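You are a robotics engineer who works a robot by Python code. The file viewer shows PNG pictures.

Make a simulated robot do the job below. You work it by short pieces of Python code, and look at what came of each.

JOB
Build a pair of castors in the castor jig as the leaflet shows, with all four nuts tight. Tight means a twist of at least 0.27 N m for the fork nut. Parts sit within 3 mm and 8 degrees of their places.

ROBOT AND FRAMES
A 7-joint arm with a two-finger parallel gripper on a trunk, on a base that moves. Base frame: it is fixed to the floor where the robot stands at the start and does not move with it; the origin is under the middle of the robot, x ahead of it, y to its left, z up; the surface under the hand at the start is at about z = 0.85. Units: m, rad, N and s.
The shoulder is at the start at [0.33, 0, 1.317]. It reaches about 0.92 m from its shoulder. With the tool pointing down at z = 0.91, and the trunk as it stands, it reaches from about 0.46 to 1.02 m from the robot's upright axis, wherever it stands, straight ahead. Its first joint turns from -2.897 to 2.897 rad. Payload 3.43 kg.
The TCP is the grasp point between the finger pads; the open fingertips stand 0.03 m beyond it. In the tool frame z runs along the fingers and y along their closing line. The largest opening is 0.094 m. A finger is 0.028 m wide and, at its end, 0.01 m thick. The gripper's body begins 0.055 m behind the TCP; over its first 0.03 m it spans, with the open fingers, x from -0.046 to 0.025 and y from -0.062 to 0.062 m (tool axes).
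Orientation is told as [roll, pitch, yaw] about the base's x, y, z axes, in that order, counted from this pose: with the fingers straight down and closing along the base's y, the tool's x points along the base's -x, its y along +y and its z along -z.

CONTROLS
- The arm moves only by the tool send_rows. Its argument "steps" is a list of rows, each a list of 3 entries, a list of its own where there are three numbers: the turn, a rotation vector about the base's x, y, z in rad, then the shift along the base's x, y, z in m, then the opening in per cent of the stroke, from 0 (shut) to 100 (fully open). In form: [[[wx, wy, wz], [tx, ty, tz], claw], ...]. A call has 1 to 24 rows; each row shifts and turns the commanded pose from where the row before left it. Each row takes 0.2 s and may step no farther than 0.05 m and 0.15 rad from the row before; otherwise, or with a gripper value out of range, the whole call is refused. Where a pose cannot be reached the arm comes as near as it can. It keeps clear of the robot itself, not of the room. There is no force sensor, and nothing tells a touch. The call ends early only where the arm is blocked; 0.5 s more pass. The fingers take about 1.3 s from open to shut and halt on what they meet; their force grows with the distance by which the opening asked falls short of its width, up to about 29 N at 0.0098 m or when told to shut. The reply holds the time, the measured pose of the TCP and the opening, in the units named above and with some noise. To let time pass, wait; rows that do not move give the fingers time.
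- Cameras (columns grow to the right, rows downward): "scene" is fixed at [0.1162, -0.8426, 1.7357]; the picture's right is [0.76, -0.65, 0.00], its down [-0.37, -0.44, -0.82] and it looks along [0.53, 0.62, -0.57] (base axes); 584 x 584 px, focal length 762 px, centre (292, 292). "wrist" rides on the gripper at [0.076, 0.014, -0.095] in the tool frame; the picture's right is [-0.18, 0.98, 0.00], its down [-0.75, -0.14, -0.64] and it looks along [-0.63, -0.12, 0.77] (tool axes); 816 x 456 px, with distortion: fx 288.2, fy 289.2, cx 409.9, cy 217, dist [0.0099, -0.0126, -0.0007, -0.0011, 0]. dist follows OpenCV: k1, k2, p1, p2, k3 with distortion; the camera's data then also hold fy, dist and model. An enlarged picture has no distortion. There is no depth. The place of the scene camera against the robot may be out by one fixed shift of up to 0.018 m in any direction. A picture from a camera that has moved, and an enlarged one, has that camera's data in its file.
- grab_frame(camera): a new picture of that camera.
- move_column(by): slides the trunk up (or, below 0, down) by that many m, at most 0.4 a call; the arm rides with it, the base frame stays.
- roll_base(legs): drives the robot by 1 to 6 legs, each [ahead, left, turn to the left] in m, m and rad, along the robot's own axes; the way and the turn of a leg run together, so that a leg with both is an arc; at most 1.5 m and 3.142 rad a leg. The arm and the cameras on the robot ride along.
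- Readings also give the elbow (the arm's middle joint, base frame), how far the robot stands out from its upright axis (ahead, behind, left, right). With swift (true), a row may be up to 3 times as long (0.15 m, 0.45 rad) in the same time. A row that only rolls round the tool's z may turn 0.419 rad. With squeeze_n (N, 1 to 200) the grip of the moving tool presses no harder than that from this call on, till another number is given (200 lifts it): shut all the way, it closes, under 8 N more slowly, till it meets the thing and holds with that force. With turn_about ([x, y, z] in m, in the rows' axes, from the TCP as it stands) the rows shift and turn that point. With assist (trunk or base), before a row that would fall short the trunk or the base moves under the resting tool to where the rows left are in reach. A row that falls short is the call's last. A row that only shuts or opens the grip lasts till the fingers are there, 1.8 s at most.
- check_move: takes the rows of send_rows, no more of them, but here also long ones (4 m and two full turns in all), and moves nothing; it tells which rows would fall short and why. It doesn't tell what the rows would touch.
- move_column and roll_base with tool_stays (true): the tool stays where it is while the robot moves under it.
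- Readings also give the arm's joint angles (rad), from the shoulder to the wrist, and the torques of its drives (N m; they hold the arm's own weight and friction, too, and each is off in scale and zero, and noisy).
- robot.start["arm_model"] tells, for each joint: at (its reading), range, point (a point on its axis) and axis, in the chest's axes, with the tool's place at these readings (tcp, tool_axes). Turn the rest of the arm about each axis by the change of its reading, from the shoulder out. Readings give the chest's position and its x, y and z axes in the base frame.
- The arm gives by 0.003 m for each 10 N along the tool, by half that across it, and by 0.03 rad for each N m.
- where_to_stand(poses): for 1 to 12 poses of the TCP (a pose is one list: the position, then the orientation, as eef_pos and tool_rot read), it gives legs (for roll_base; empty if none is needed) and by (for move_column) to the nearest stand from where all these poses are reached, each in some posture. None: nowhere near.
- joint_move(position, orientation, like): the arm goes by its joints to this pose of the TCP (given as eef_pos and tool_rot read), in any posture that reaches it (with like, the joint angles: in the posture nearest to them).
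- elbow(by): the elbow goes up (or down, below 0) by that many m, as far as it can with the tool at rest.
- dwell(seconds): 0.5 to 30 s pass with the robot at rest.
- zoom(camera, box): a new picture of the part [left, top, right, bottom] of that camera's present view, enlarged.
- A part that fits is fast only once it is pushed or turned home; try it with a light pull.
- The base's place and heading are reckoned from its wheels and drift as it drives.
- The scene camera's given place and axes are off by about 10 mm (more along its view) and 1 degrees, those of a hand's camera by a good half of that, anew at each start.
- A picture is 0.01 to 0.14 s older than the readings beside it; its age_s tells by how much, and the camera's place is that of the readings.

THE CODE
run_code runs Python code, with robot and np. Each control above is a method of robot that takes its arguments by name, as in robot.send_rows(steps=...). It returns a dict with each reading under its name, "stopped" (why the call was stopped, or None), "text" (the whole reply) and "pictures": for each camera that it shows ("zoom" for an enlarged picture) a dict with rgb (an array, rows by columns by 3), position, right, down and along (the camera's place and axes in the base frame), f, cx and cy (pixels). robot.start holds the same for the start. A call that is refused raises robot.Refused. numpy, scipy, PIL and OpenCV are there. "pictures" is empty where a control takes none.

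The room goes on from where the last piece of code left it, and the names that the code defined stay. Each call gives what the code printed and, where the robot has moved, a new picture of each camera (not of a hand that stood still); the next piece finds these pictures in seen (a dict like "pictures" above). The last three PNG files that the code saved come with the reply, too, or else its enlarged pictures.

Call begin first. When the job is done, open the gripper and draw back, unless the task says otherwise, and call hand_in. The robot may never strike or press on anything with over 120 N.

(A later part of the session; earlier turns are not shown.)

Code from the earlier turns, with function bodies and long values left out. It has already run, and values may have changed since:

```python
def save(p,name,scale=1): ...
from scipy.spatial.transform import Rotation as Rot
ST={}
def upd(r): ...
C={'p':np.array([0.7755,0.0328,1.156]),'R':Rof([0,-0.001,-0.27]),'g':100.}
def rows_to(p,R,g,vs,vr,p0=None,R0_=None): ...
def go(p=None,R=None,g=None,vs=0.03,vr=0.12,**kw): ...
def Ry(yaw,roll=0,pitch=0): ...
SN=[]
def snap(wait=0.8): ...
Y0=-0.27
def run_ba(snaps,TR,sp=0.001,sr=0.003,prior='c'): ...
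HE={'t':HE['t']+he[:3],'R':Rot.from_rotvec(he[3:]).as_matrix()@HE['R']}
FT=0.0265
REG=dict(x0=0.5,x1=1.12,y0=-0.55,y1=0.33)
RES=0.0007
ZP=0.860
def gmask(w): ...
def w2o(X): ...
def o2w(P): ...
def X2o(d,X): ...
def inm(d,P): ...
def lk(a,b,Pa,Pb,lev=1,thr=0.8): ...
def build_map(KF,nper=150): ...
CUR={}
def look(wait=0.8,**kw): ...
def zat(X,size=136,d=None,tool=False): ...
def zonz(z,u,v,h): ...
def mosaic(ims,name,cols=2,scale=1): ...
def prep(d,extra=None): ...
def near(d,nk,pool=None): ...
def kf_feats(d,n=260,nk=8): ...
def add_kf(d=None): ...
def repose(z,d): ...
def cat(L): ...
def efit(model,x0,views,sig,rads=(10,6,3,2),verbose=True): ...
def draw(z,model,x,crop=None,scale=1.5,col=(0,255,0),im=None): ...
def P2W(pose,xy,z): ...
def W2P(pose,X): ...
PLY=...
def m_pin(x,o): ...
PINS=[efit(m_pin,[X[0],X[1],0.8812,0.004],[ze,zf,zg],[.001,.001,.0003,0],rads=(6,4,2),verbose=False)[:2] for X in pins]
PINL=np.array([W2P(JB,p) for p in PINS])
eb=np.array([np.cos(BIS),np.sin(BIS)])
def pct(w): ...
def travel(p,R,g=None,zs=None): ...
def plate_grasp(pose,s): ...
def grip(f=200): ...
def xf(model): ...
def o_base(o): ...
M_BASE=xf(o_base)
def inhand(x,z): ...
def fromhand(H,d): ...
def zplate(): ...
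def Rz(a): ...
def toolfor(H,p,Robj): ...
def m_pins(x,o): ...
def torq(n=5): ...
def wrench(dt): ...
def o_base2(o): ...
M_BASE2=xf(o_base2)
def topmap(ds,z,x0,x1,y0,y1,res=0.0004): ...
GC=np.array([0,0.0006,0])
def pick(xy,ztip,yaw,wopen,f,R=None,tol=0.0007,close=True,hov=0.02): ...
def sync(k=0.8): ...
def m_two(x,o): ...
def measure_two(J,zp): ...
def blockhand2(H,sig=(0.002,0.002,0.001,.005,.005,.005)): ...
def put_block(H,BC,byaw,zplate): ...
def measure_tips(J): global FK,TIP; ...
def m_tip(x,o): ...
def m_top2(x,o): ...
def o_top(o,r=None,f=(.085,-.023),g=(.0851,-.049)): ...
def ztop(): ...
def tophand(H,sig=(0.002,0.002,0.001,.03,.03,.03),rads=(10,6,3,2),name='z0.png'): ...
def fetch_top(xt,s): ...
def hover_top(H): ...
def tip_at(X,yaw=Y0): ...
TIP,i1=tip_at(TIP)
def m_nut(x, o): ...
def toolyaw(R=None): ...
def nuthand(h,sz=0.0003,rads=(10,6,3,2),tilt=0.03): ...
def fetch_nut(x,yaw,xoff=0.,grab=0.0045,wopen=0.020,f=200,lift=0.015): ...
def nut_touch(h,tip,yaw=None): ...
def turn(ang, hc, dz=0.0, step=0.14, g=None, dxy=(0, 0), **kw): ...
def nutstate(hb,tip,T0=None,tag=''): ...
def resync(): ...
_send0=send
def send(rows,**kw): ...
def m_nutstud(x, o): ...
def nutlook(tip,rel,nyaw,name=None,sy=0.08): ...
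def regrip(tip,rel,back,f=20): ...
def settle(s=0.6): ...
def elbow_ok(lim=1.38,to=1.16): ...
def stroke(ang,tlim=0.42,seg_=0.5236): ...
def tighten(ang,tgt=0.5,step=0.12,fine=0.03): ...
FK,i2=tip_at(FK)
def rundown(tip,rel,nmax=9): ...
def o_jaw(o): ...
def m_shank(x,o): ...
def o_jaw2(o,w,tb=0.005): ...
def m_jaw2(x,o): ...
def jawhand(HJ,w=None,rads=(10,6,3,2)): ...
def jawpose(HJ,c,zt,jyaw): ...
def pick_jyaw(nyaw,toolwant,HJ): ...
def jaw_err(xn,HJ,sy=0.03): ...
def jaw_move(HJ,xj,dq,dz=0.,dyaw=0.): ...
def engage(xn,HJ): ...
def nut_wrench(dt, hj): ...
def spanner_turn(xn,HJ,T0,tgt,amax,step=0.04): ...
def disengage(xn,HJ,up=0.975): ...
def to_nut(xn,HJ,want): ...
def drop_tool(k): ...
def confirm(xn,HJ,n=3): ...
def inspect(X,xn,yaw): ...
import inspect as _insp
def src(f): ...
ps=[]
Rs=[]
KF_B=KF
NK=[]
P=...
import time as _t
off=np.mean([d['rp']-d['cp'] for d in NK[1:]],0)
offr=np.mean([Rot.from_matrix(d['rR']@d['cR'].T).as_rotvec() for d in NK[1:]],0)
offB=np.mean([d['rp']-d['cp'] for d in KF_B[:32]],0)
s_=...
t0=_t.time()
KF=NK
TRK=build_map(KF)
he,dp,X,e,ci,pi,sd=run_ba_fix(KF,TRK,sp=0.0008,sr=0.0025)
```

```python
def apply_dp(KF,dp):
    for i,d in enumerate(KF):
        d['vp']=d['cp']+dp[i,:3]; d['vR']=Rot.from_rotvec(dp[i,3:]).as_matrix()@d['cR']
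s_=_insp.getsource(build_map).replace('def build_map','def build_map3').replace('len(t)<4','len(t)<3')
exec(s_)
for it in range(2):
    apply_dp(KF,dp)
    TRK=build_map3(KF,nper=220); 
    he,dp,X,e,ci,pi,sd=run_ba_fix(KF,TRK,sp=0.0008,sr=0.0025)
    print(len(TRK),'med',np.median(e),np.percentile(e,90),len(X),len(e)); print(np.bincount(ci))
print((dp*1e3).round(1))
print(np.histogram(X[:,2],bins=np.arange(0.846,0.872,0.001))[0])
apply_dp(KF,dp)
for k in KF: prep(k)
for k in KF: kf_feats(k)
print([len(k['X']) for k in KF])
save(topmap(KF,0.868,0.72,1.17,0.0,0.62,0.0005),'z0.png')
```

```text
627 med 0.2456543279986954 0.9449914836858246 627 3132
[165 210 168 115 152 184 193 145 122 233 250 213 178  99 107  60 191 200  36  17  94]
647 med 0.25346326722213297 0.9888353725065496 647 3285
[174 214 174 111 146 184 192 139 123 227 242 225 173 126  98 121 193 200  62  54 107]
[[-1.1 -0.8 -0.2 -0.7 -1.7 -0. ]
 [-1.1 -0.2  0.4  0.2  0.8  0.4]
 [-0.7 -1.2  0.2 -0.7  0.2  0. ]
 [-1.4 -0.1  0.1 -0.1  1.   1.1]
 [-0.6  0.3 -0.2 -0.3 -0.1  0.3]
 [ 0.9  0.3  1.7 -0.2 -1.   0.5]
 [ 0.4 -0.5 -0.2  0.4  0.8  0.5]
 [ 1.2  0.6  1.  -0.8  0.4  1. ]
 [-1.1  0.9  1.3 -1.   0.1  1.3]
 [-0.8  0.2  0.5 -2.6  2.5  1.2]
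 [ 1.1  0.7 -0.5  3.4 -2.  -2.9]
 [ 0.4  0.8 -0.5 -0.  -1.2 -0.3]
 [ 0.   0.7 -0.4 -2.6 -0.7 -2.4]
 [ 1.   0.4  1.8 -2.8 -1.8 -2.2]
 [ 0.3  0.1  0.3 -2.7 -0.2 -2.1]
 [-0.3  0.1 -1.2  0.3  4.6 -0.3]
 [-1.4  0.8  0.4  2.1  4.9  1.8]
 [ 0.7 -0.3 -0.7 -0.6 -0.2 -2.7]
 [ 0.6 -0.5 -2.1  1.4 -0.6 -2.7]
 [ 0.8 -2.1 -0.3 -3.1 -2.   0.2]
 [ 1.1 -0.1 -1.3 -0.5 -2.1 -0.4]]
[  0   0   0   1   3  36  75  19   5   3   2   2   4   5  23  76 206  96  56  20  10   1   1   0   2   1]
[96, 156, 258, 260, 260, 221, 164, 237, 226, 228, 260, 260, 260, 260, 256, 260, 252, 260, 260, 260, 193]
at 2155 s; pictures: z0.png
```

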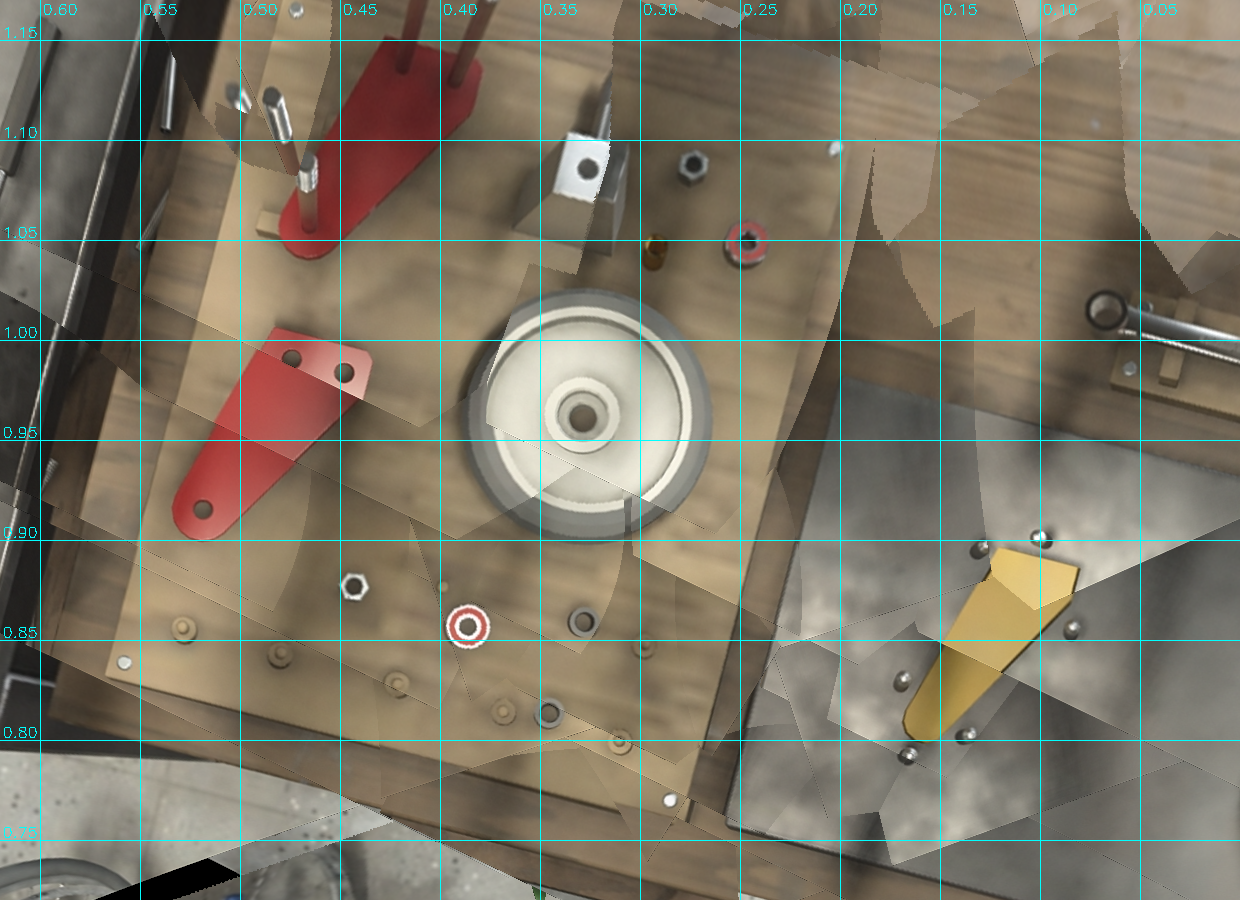

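```python
TIP_B=TIP.copy(); FK_B=FK.copy()
JA0=np.array([0.8115,0.1565,-0.269])
cN=P2W(JA0,(0.04,-0.02),0.88)
VN=[]
for (dx,dy,zz,yw) in [(0.0,0.0,0.965,Y0),(0.015,0.02,0.965,-1.37),(0.015,-0.01,0.965,0.73)]:
    elbow_ok()
    p=cN[:2]+Rz(yw)[:2,:2]@[0.0,-0.005]
    go([p[0],p[1],zz],Ry(yw)); d=look(); sync(0.3); add_kf()
    VN.append([zat(P2W(JA0,(0.0,0.0),0.88),170),zat(P2W(JA0,(0.082,-0.03),0.88),200)])
ims=[]
for vv in VN:
    for z in vv:
        im=z['rgb'].copy()
        for pl in PINL: im=draw(z,m_pin,[*P2W(JA0,pl,0.880),0.004],scale=1,im=im)
        ims.append(im)
mosaic(ims,'z0.png')
print(PINS)
```

```text
loc n 122 med 0.86 v-cmd [ 1.5  -0.48 -2.15] [-2.8  1.4 -3.1] sd [0.18 0.17 0.12]
loc n 122 med 0.67 v-cmd [-0.5   0.12 -0.86] [-0.5  3.6 -4.3] sd [0.2  0.24 0.24]
loc n 116 med 0.89 v-cmd [ 1.24 -0.24  0.42] [ 0.   0.5 -6.7] sd [0.25 0.25 0.26]
[array([ 0.7396, -0.0423]), array([ 0.776 , -0.0398]), array([ 0.7493, -0.0712]), array([ 0.8421, -0.0787]), array([ 0.8467, -0.1108]), array([ 0.8013, -0.1246])]
at 2165 s; pictures: scene, wrist, z0.png
```

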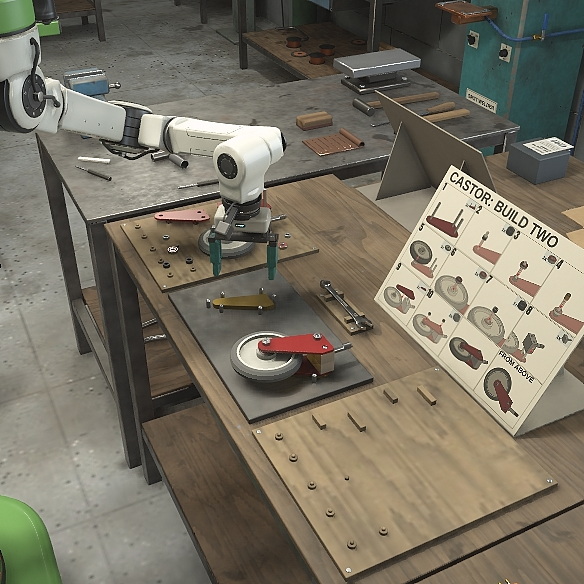

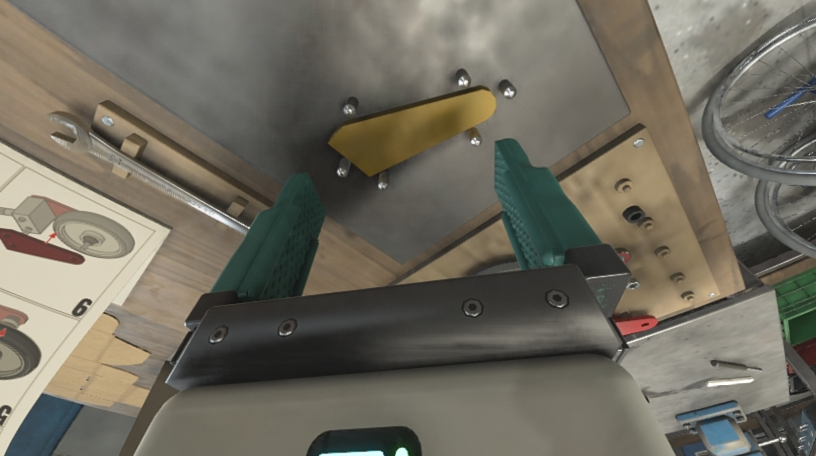

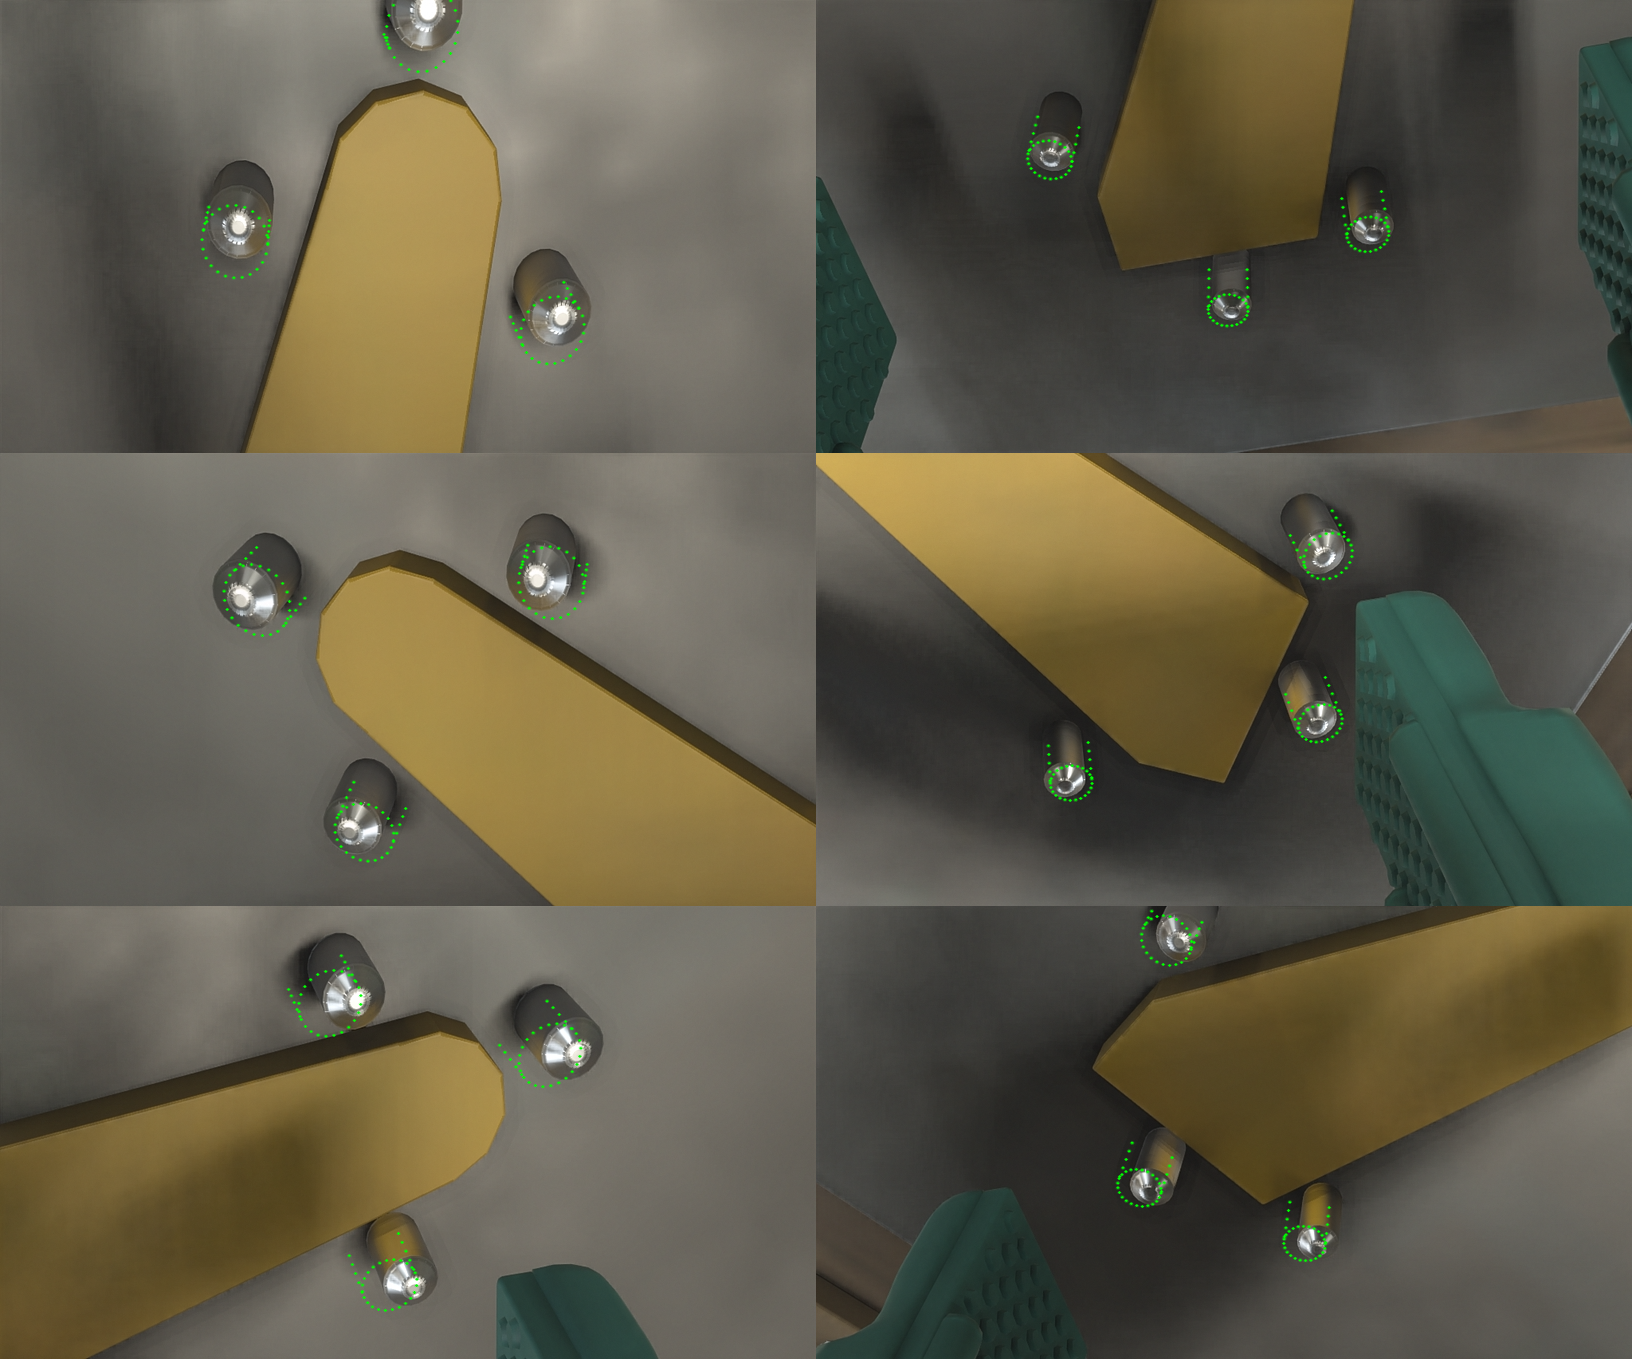

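```python
def m_nest(x,o): return cat([m_pin([*P2W(x[:3],pl,x[3]),0.004],o) for pl in PINL])
x0=np.array([0.8097,0.1568,-0.267,0.880])
allv=[z for vv in VN for z in vv]
xN=efit(m_nest,x0,allv,[.002,.002,.02,.001],rads=(14,10,6,3,2))
for vv in VN: efit(m_nest,xN,vv,[.001,.001,.01,0],rads=(8,5,3,2))
for vv in VN: efit(m_nest,xN,vv,[.001,.001,.01,.001],rads=(8,5,3,2))
mosaic([draw(z,m_nest,xN,scale=1) for z in allv],'z0.png')
```

```text
fit [ 809.56  157.91 -265.4   880.95] [(81, 204, 0.99), (97, 204, 0.39), (44, 204, 0.91), (89, 204, 0.92), (63, 204, 0.99), (91, 204, 0.94)]
fit [ 809.64  157.94 -266.61  880.95] [(79, 204, 0.87), (96, 204, 0.31)]
fit [ 810.05  157.7  -268.42  880.95] [(80, 204, 0.7), (101, 204, 0.46)]
fit [ 809.23  158.13 -266.52  880.95] [(96, 204, 0.79), (96, 204, 0.37)]
fit [ 809.75  157.88 -266.39  880.63] [(80, 204, 0.72), (98, 204, 0.27)]
fit [ 810.08  157.46 -268.04  880.35] [(86, 204, 0.67), (100, 204, 0.24)]
fit [ 809.16  158.15 -267.12  881.18] [(99, 204, 0.99), (96, 204, 0.33)]
at 2165 s; pictures: z0.png
```

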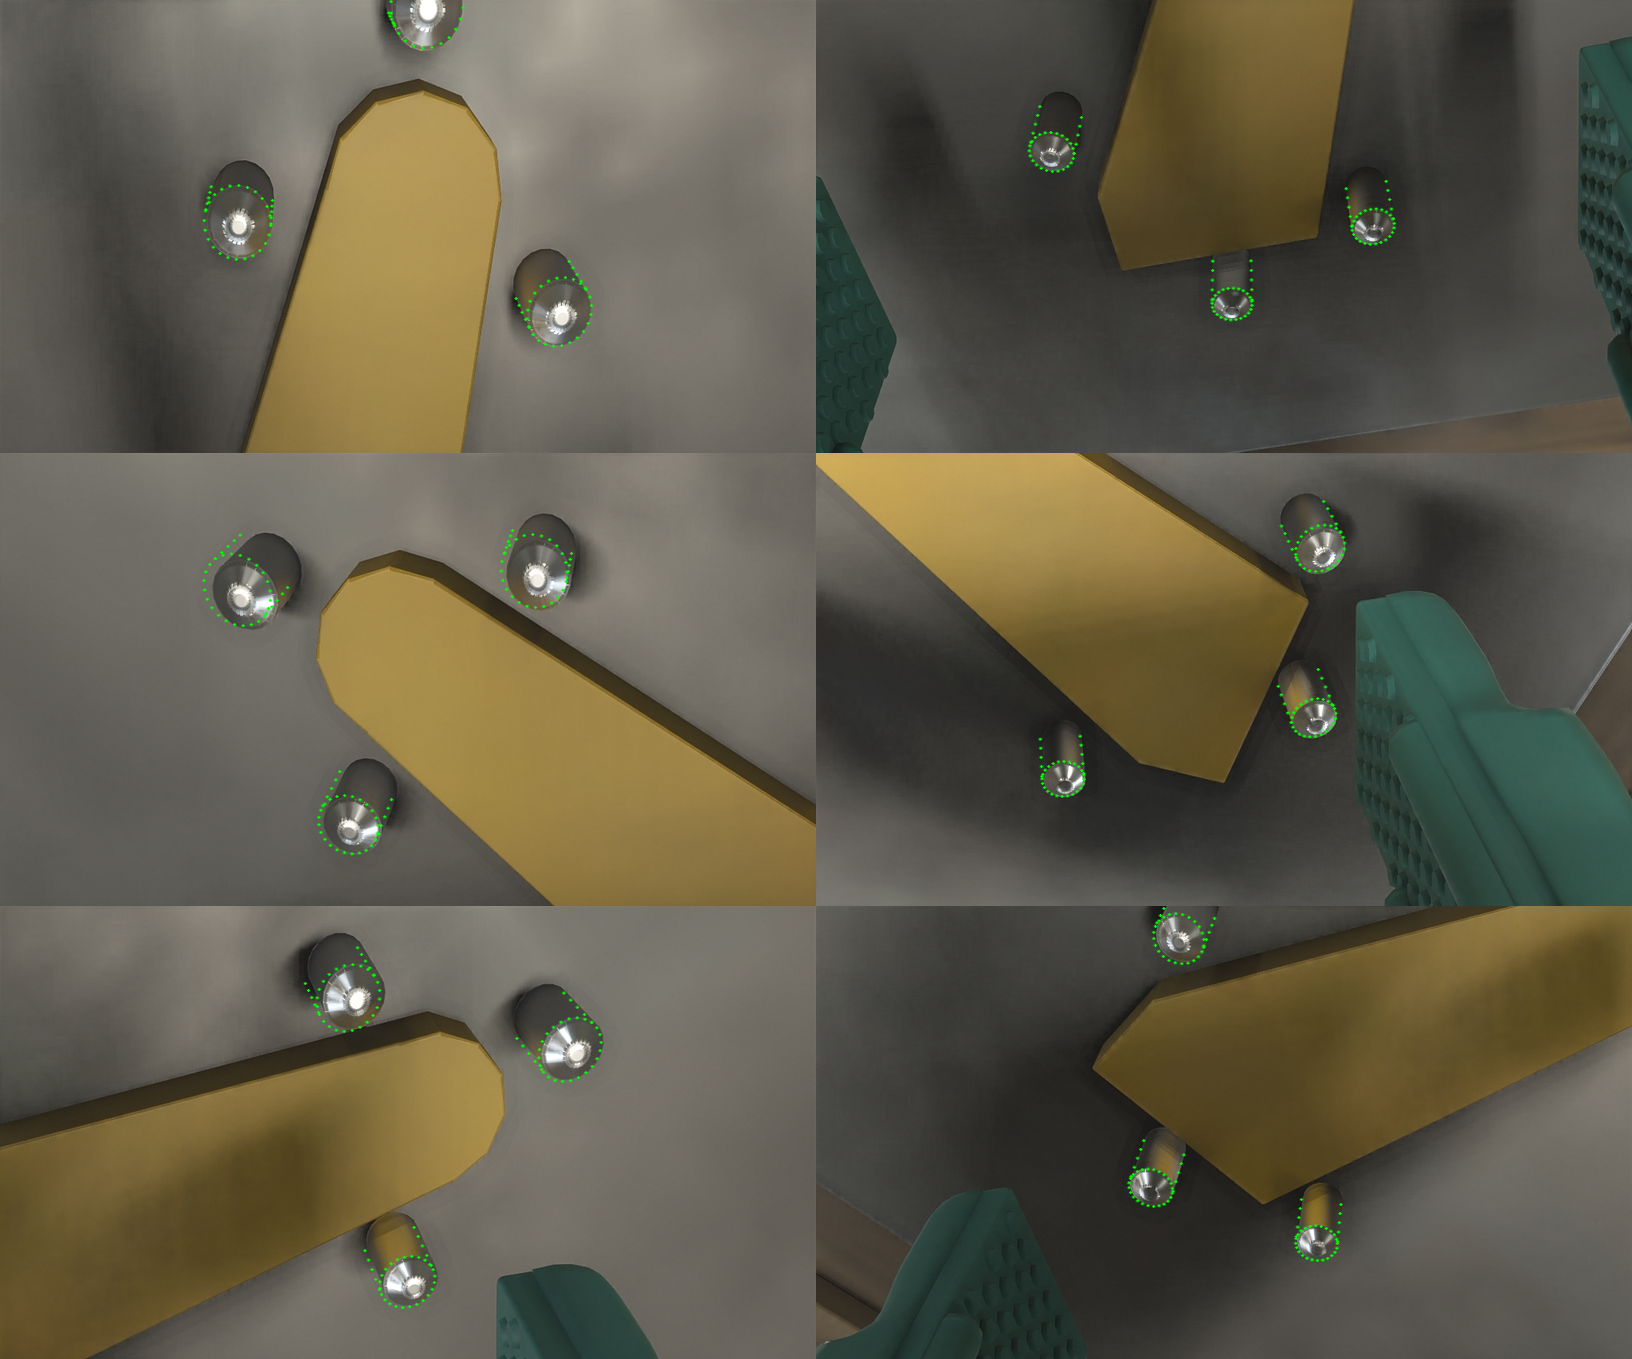

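```python
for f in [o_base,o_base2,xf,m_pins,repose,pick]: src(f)
JA=np.array([0.80965,0.15792,-0.2666])
PA0=np.array([1.049,0.466,-0.27])
VP=[]
for (s,zz,yw) in [(0.045,0.985,-0.666),(0.05,0.985,0.2)]:
    g,_=plate_grasp(PA0,s); elbow_ok()
    travel([g[0],g[1],zz],Ry(yw)); d=look(); sync(0.3); add_kf()
    VP.append([zat(P2W(PA0,(0.0,0.0),0.89),200),zat(P2W(PA0,(0.082,-0.035),0.895),220)])
x0=np.array([PA0[0],PA0[1],0.8784,0,0,PA0[2]])
mosaic([draw(z,M_BASE,x0,scale=1) for vv in VP for z in vv],'z0.png'); print(ST['q'])
```

```text
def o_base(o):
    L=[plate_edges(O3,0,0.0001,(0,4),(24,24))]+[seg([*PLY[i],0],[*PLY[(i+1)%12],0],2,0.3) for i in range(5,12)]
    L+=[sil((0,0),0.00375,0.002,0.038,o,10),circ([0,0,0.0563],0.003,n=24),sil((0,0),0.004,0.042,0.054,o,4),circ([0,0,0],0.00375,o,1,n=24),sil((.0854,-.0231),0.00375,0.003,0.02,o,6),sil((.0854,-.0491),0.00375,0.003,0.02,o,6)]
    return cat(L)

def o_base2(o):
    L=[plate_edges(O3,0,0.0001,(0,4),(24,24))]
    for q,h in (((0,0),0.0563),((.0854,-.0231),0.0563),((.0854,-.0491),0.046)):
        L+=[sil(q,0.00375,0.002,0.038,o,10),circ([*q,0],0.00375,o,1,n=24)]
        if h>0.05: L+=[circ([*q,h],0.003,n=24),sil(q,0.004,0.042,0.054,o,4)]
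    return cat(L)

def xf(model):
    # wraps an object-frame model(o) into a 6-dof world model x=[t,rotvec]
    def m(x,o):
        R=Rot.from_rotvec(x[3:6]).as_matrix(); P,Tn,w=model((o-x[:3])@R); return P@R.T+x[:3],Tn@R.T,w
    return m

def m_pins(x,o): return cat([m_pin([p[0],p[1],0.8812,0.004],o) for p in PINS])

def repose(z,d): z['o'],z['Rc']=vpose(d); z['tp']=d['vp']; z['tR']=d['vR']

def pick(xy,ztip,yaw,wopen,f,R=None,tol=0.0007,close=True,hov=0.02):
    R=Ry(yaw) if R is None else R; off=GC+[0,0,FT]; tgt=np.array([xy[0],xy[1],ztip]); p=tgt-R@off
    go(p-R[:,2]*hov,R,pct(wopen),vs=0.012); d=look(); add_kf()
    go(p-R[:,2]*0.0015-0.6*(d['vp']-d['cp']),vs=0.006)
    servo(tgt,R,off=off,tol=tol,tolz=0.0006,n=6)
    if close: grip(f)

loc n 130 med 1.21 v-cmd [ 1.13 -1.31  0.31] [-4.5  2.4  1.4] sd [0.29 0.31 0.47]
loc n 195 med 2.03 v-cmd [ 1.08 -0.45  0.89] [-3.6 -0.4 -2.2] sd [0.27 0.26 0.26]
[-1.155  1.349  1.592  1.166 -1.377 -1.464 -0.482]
at 2173 s; pictures: scene, wrist, z0.png
```

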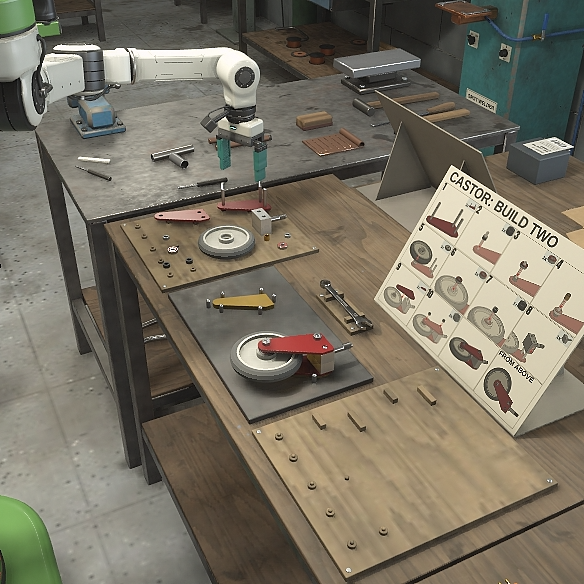

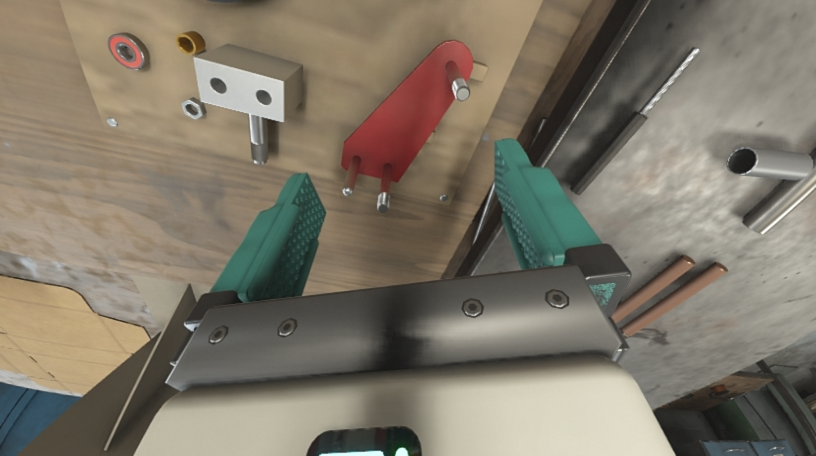

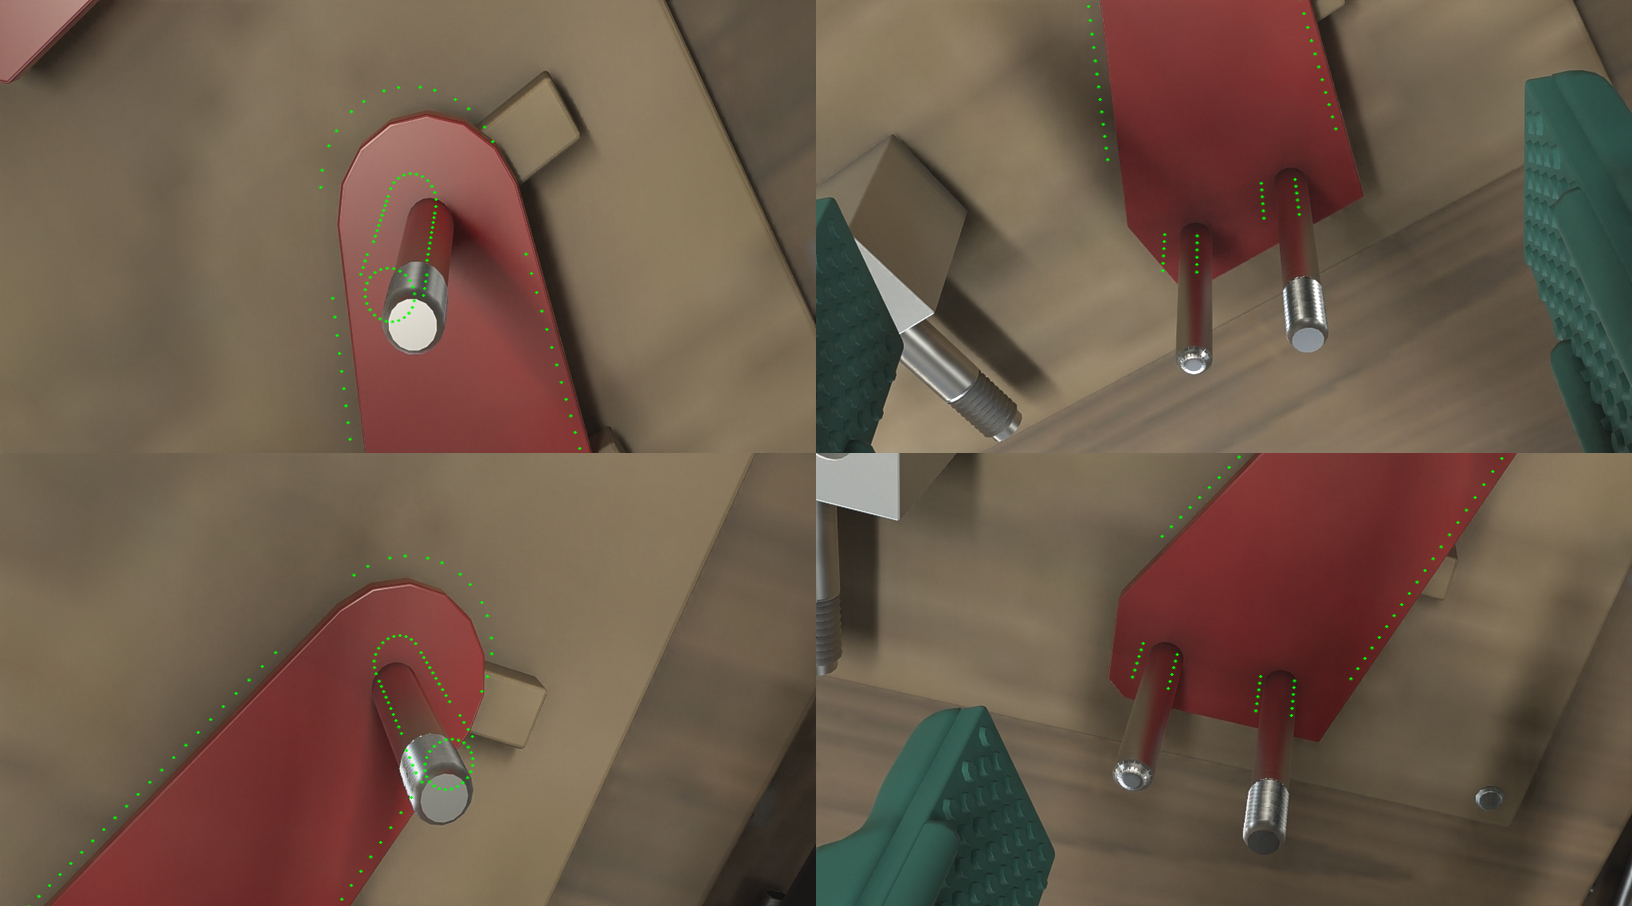

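```python
a=zonz(VP[0][0],431,222,0.8784); b=zonz(VP[0][1],476,184,0.8784); 
yw=np.arctan2(*(b-a)[1::-1])-np.arctan2(-0.0231,0.0854)
x0=np.array([a[0],a[1],0.8784,0,0,yw]); print(x0)
allv=[z for vv in VP for z in vv]
xP=efit(M_BASE2,x0,allv,[.002,.002,.001,.02,.02,.03],rads=(10,6,3,2))
xP0=efit(M_BASE2,xP,VP[0],[.001,.001,0.0005,0.005,0.005,.01],rads=(6,3,2))
mosaic([draw(z,M_BASE2,xP,scale=1) for z in allv],'z0.png')
PA=xP0[[0,1,5]]
for z,uv in [(VP[0][0],(547,72)),(VP[0][0],(579,137)),(VP[1][1],(640,105)),(VP[1][1],(627,145))]:
    X=zonz(z,*uv,0.8734); q=W2P(PA,X); print((q*1e3).round(1),'along bis %.1f across %.1f'%(q@eb*1e3,q@np.array([-eb[1],eb[0]])*1e3))
print([(round(q@eb*1e3,1),round(q@np.array([-eb[1],eb[0]])*1e3,1)) for q in PINL])
print([(round(q@eb*1e3,1),round(q@np.array([-eb[1],eb[0]])*1e3,1)) for q in PLY])
```

```text
[ 1.0532  0.4657  0.8784  0.      0.     -0.2636]
fit [1052.57  465.8   879.3    -0.22    4.24 -264.27] [(56, 207, 1.06), (116, 207, 0.6), (88, 207, 0.35), (126, 207, 0.43)]
fit [1053.19  465.41  878.41    3.67    1.03 -264.16] [(79, 207, 0.26), (118, 207, 0.38)]
[-6.3 26. ] along bis -15.8 across 21.6
[ 3.7 25.8] along bis -6.5 across 25.2
[47.6  6.6] along bis 41.4 across 24.4
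[57.   6.9] along bis 50.0 across 28.3
[(np.float64(-19.5), np.float64(-3.6)), (np.float64(7.7), np.float64(20.9)), (np.float64(6.1), np.float64(-20.3)), (np.float64(83.7), np.float64(31.1)), (np.float64(107.2), np.float64(8.7)), (np.float64(79.9), np.float64(-30.2))]
[(np.float64(-4.0), np.float64(14.6)), (np.float64(94.2), np.float64(27.8)), (np.float64(111.7), np.float64(-14.1)), (np.float64(109.5), np.float64(-19.7)), (np.float64(92.1), np.float64(-27.1)), (np.float64(-2.8), np.float64(-14.4)), (np.float64(-8.3), np.float64(-12.3)), (np.float64(-12.6), np.float64(-8.1)), (np.float64(-14.9), np.float64(-2.7)), (np.float64(-15.0), np.float64(2.9)), (np.float64(-13.1), np.float64(8.1)), (np.float64(-9.3), np.float64(12.4))]
at 2173 s; pictures: z0.png
```

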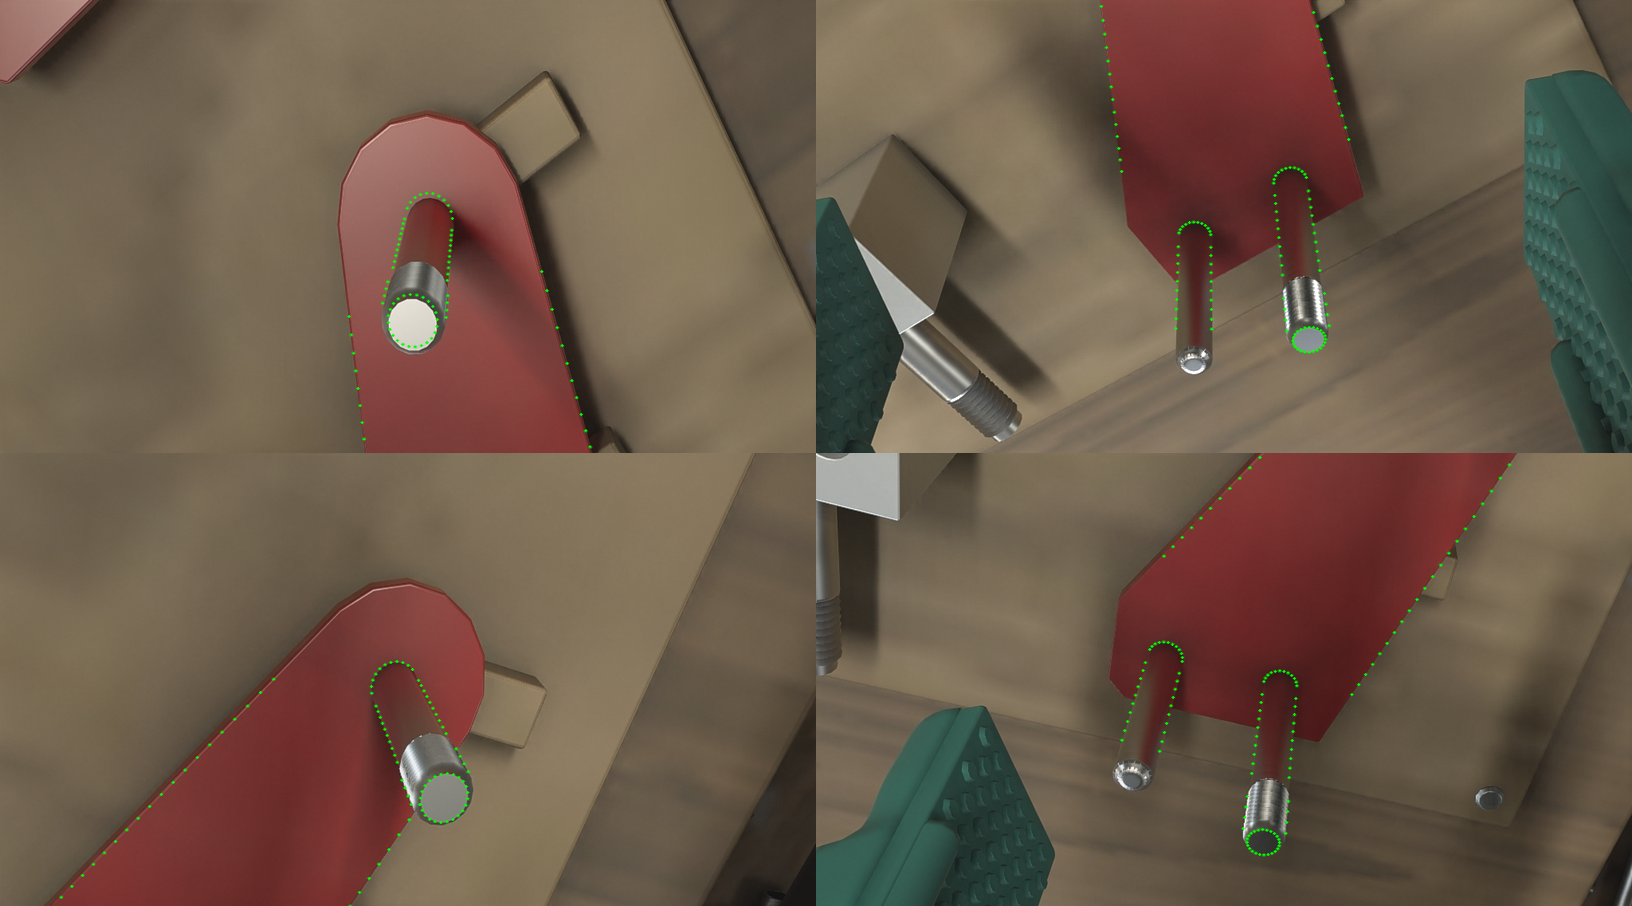

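```python
g,gy=plate_grasp(PA,0.045)
travel([g[0],g[1],0.985],Ry(gy),pct(0.064))
pick(g,0.8741,gy,0.064,200,close=False,hov=0.03)
d=CUR['d']
zs=zplate(); x=efit(M_BASE,xP0,zs,[.001,.001,0.0005,0.003,0.003,.01],rads=(8,5,3,2))
Hh=inhand(x,zs[0]); print(Hh[0]*1e3, 'tip below plate top',(x[2]-(d['vp']+d['vR']@(GC+[0,0,FT]))[2])*1e3)
z=zat([0,0.03,FT],110,tool=True)
mosaic([draw(z_,M_BASE,x,scale=1) for z_ in zs]+[z['rgb']],'z0.png')
```

```text
loc n 123 med 1.02 v-cmd [-0.62 -1.18 -0.35] [-0.3  2.   1.3] sd [0.12 0.1  0.13]
 servo 0 [ 0.79 -0.48  1.15] [0.8 1.3 1.7] n 125 sd 0.1
 servo 1 [0.26 0.26 0.76] [0.6 1.4 1.4] n 127 sd 0.1
 servo 2 [ 0.02 -0.45 -0.11] [0.6 1.5 1.4] n 122 sd 0.1
fit [1053.06  465.23  878.67    6.1     0.24 -264.72] [(81, 150, 0.46), (85, 150, 0.39)]
[45.2861  0.779  21.8948] tip below plate top 4.674458870504883
at 2181 s; pictures: scene, wrist, z0.png
```

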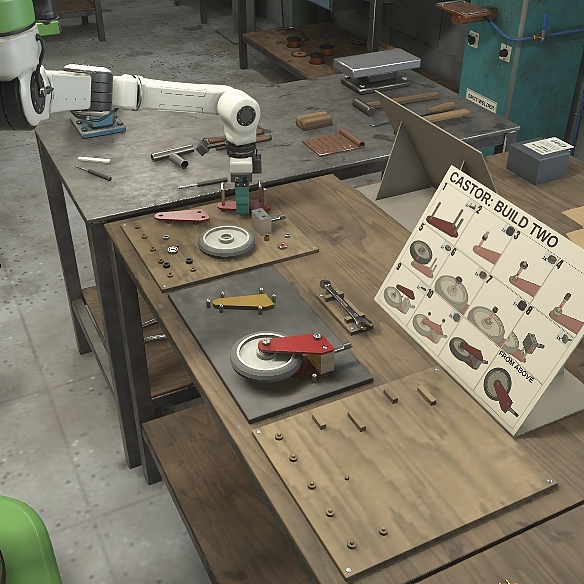

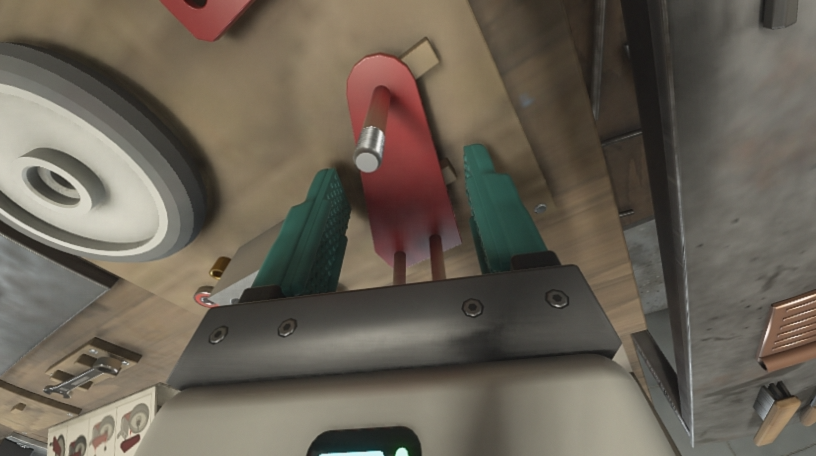

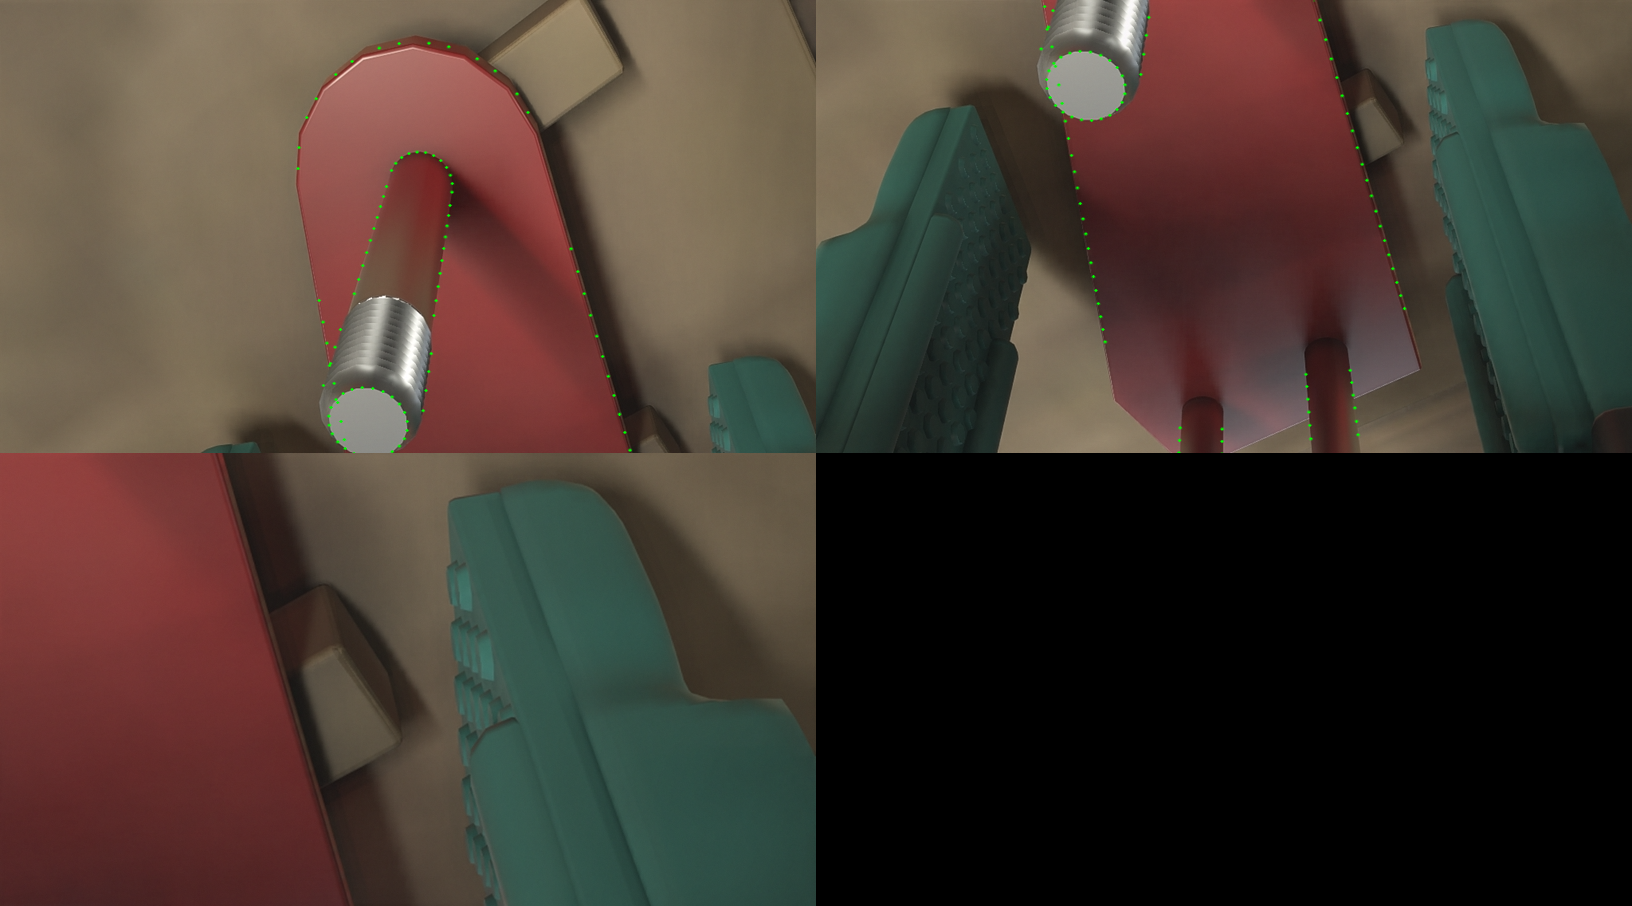

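```python
T0=torq(5)
go(g=pct(0.050),squeeze_n=200); settle(0.8); print(ST['w'],wrench(torq(5)-T0).round(2))
d=look()
if ST['w']<0.0515:
    grip(200); print(wrench(torq(5)-T0).round(2))
    d=look(); zs=zplate(); x1=efit(M_BASE,x,zs,[.001,.001,0.0005,0.01,0.01,.02],rads=(8,5,3,2))
    go(C['p']+[0,0,0.004],vs=0.002); d=look(); print(wrench(torq(5)-T0).round(2),ST['w'])
    H1=inhand(x1,zs[0])
    zs=zplate(); x2=efit(M_BASE,fromhand(H1,d),zs,[.001,.001,0.001,0.03,0.03,.02],rads=(14,8,5,3,2))
    H=inhand(x2,zs[0]); print(H1[0]*1e3,H[0]*1e3)
    mosaic([draw(z_,M_BASE,x2,scale=1) for z_ in zs],'z0.png')
```

```text
0.05 [-1.65  0.    0.25  0.05 -0.34  0.02]
loc n 126 med 1.16 v-cmd [ 0.73 -1.29 -0.63] [0.6 1.4 1.4] sd [0.07 0.07 0.1 ]
grip w 0.0453
[ 0.55  0.34  0.62  0.    0.21 -0.02]
loc n 126 med 1.23 v-cmd [ 0.86 -1.53  0.04] [-0.6  2.   1.9] sd [0.08 0.07 0.11]
fit [1053.09  465.17  878.9     5.44   -0.68 -262.88] [(86, 150, 0.53), (72, 150, 0.54)]
loc n 129 med 1.08 v-cmd [ 0.33 -0.79 -1.26] [0.4 2.4 1.9] sd [0.08 0.07 0.1 ]
[-0.57 -0.22 -1.4   0.01 -0.04 -0.03] 0.0453
fit [1052.53  466.02  881.92    5.28   -1.95 -263.41] [(86, 150, 0.68), (72, 150, 0.69)]
[45.6064  0.7415 21.9814] [45.6858  0.7978 21.7024]
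at 2198 s; pictures: scene, wrist, z0.png
```

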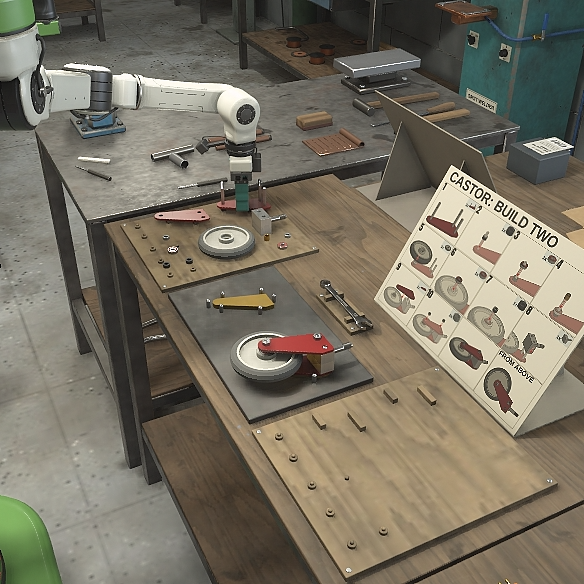

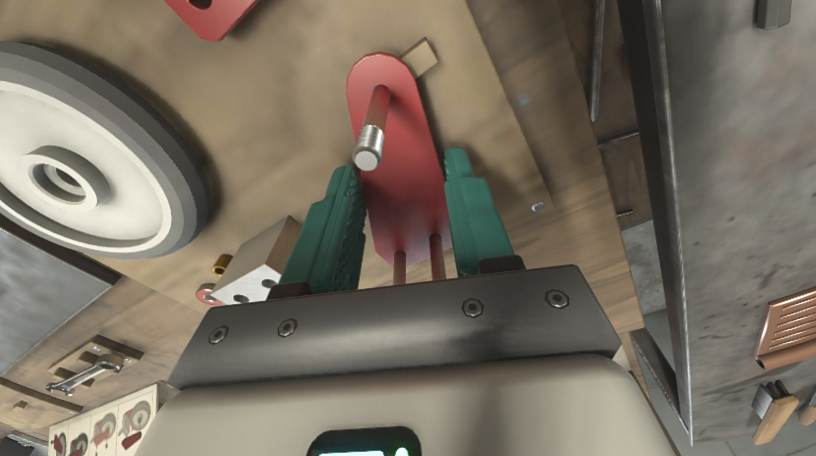

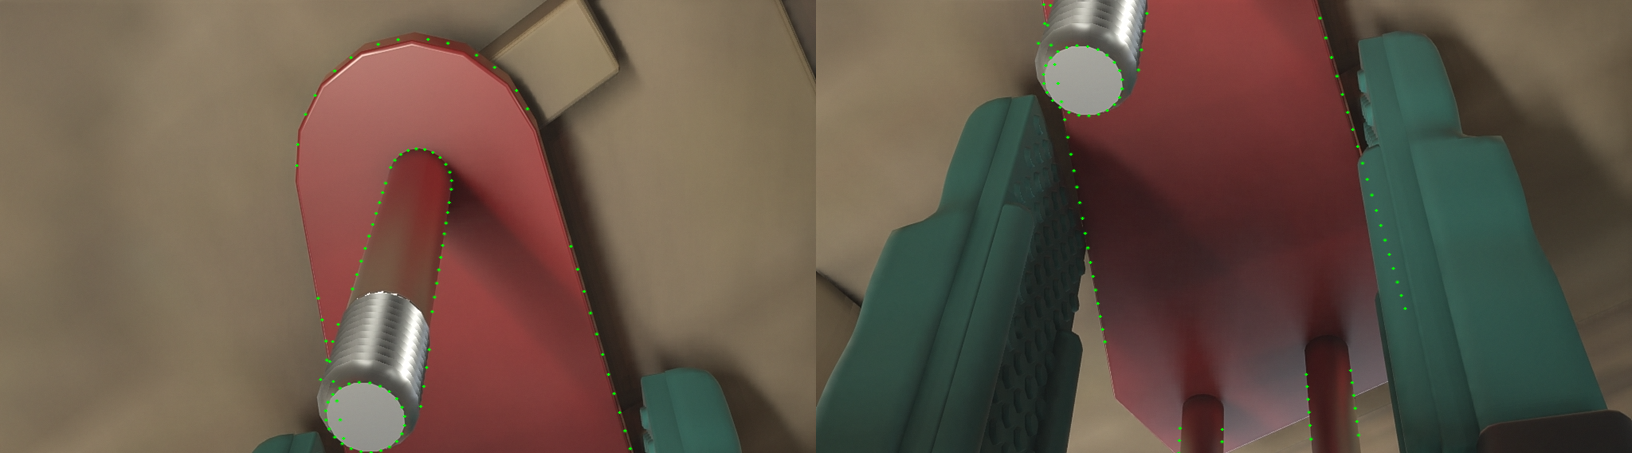

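```python
def platehand(H,rads=(10,6,3,2)):
    d=CUR['d']; zs=zplate(); x=efit(M_BASE,fromhand(H,d),zs,[.001,.001,0.001,0.03,0.03,.02],rads=rads)
    H2=inhand(x,zs[0]); print(' plate in hand',(H2[0]*1e3).round(2),(Rot.from_matrix(H2[1]@H[1].T).as_rotvec()*1e3).round(1)); return H2,x,zs
go(C['p']+[0,0,0.008],vs=0.003); settle(3); d=look(); H2,x,zs=platehand(H)
if np.linalg.norm(H2[0]-H[0])<0.001:
    H=H2
    go([C['p'][0],C['p'][1],0.955],vs=0.006)
    p,R=toolfor(H,[JA[0],JA[1],0.9],Rz(JA[2]))
    go([p[0],p[1],0.955],R,vs=0.012); elbow_ok()
    go(p,vs=0.006); d=look(); H,x,zs=platehand(H)
    print(ST['q'])
mosaic([draw(z_,M_BASE,x,scale=1) for z_ in zs],'z0.png')
```

```text
loc n 141 med 0.80 v-cmd [ 0.43 -0.46 -0.35] [-0.1  2.5  1.8] sd [0.08 0.06 0.07]
fit [1052.67  466.07  890.57    1.06   -2.34 -262.35] [(86, 150, 0.56), (73, 150, 0.44)]
 plate in hand [45.48  0.61 21.96] [ 3.  -2.2 -1.1]
loc n 73 med 0.75 v-cmd [-2.24 -2.34 -0.02] [0.6 0.1 1.8] sd [0.12 0.15 0.11]
fit [ 807.47  155.3   899.79   -2.95   -2.63 -263.05] [(92, 150, 0.51), (73, 150, 0.39)]
 plate in hand [45.26  0.5  22.17] [ 1.7 -4.2 -1.7]
[-0.867  1.155  1.808  1.963 -1.101 -1.527 -0.761]
at 2215 s; pictures: scene, wrist, z0.png
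```

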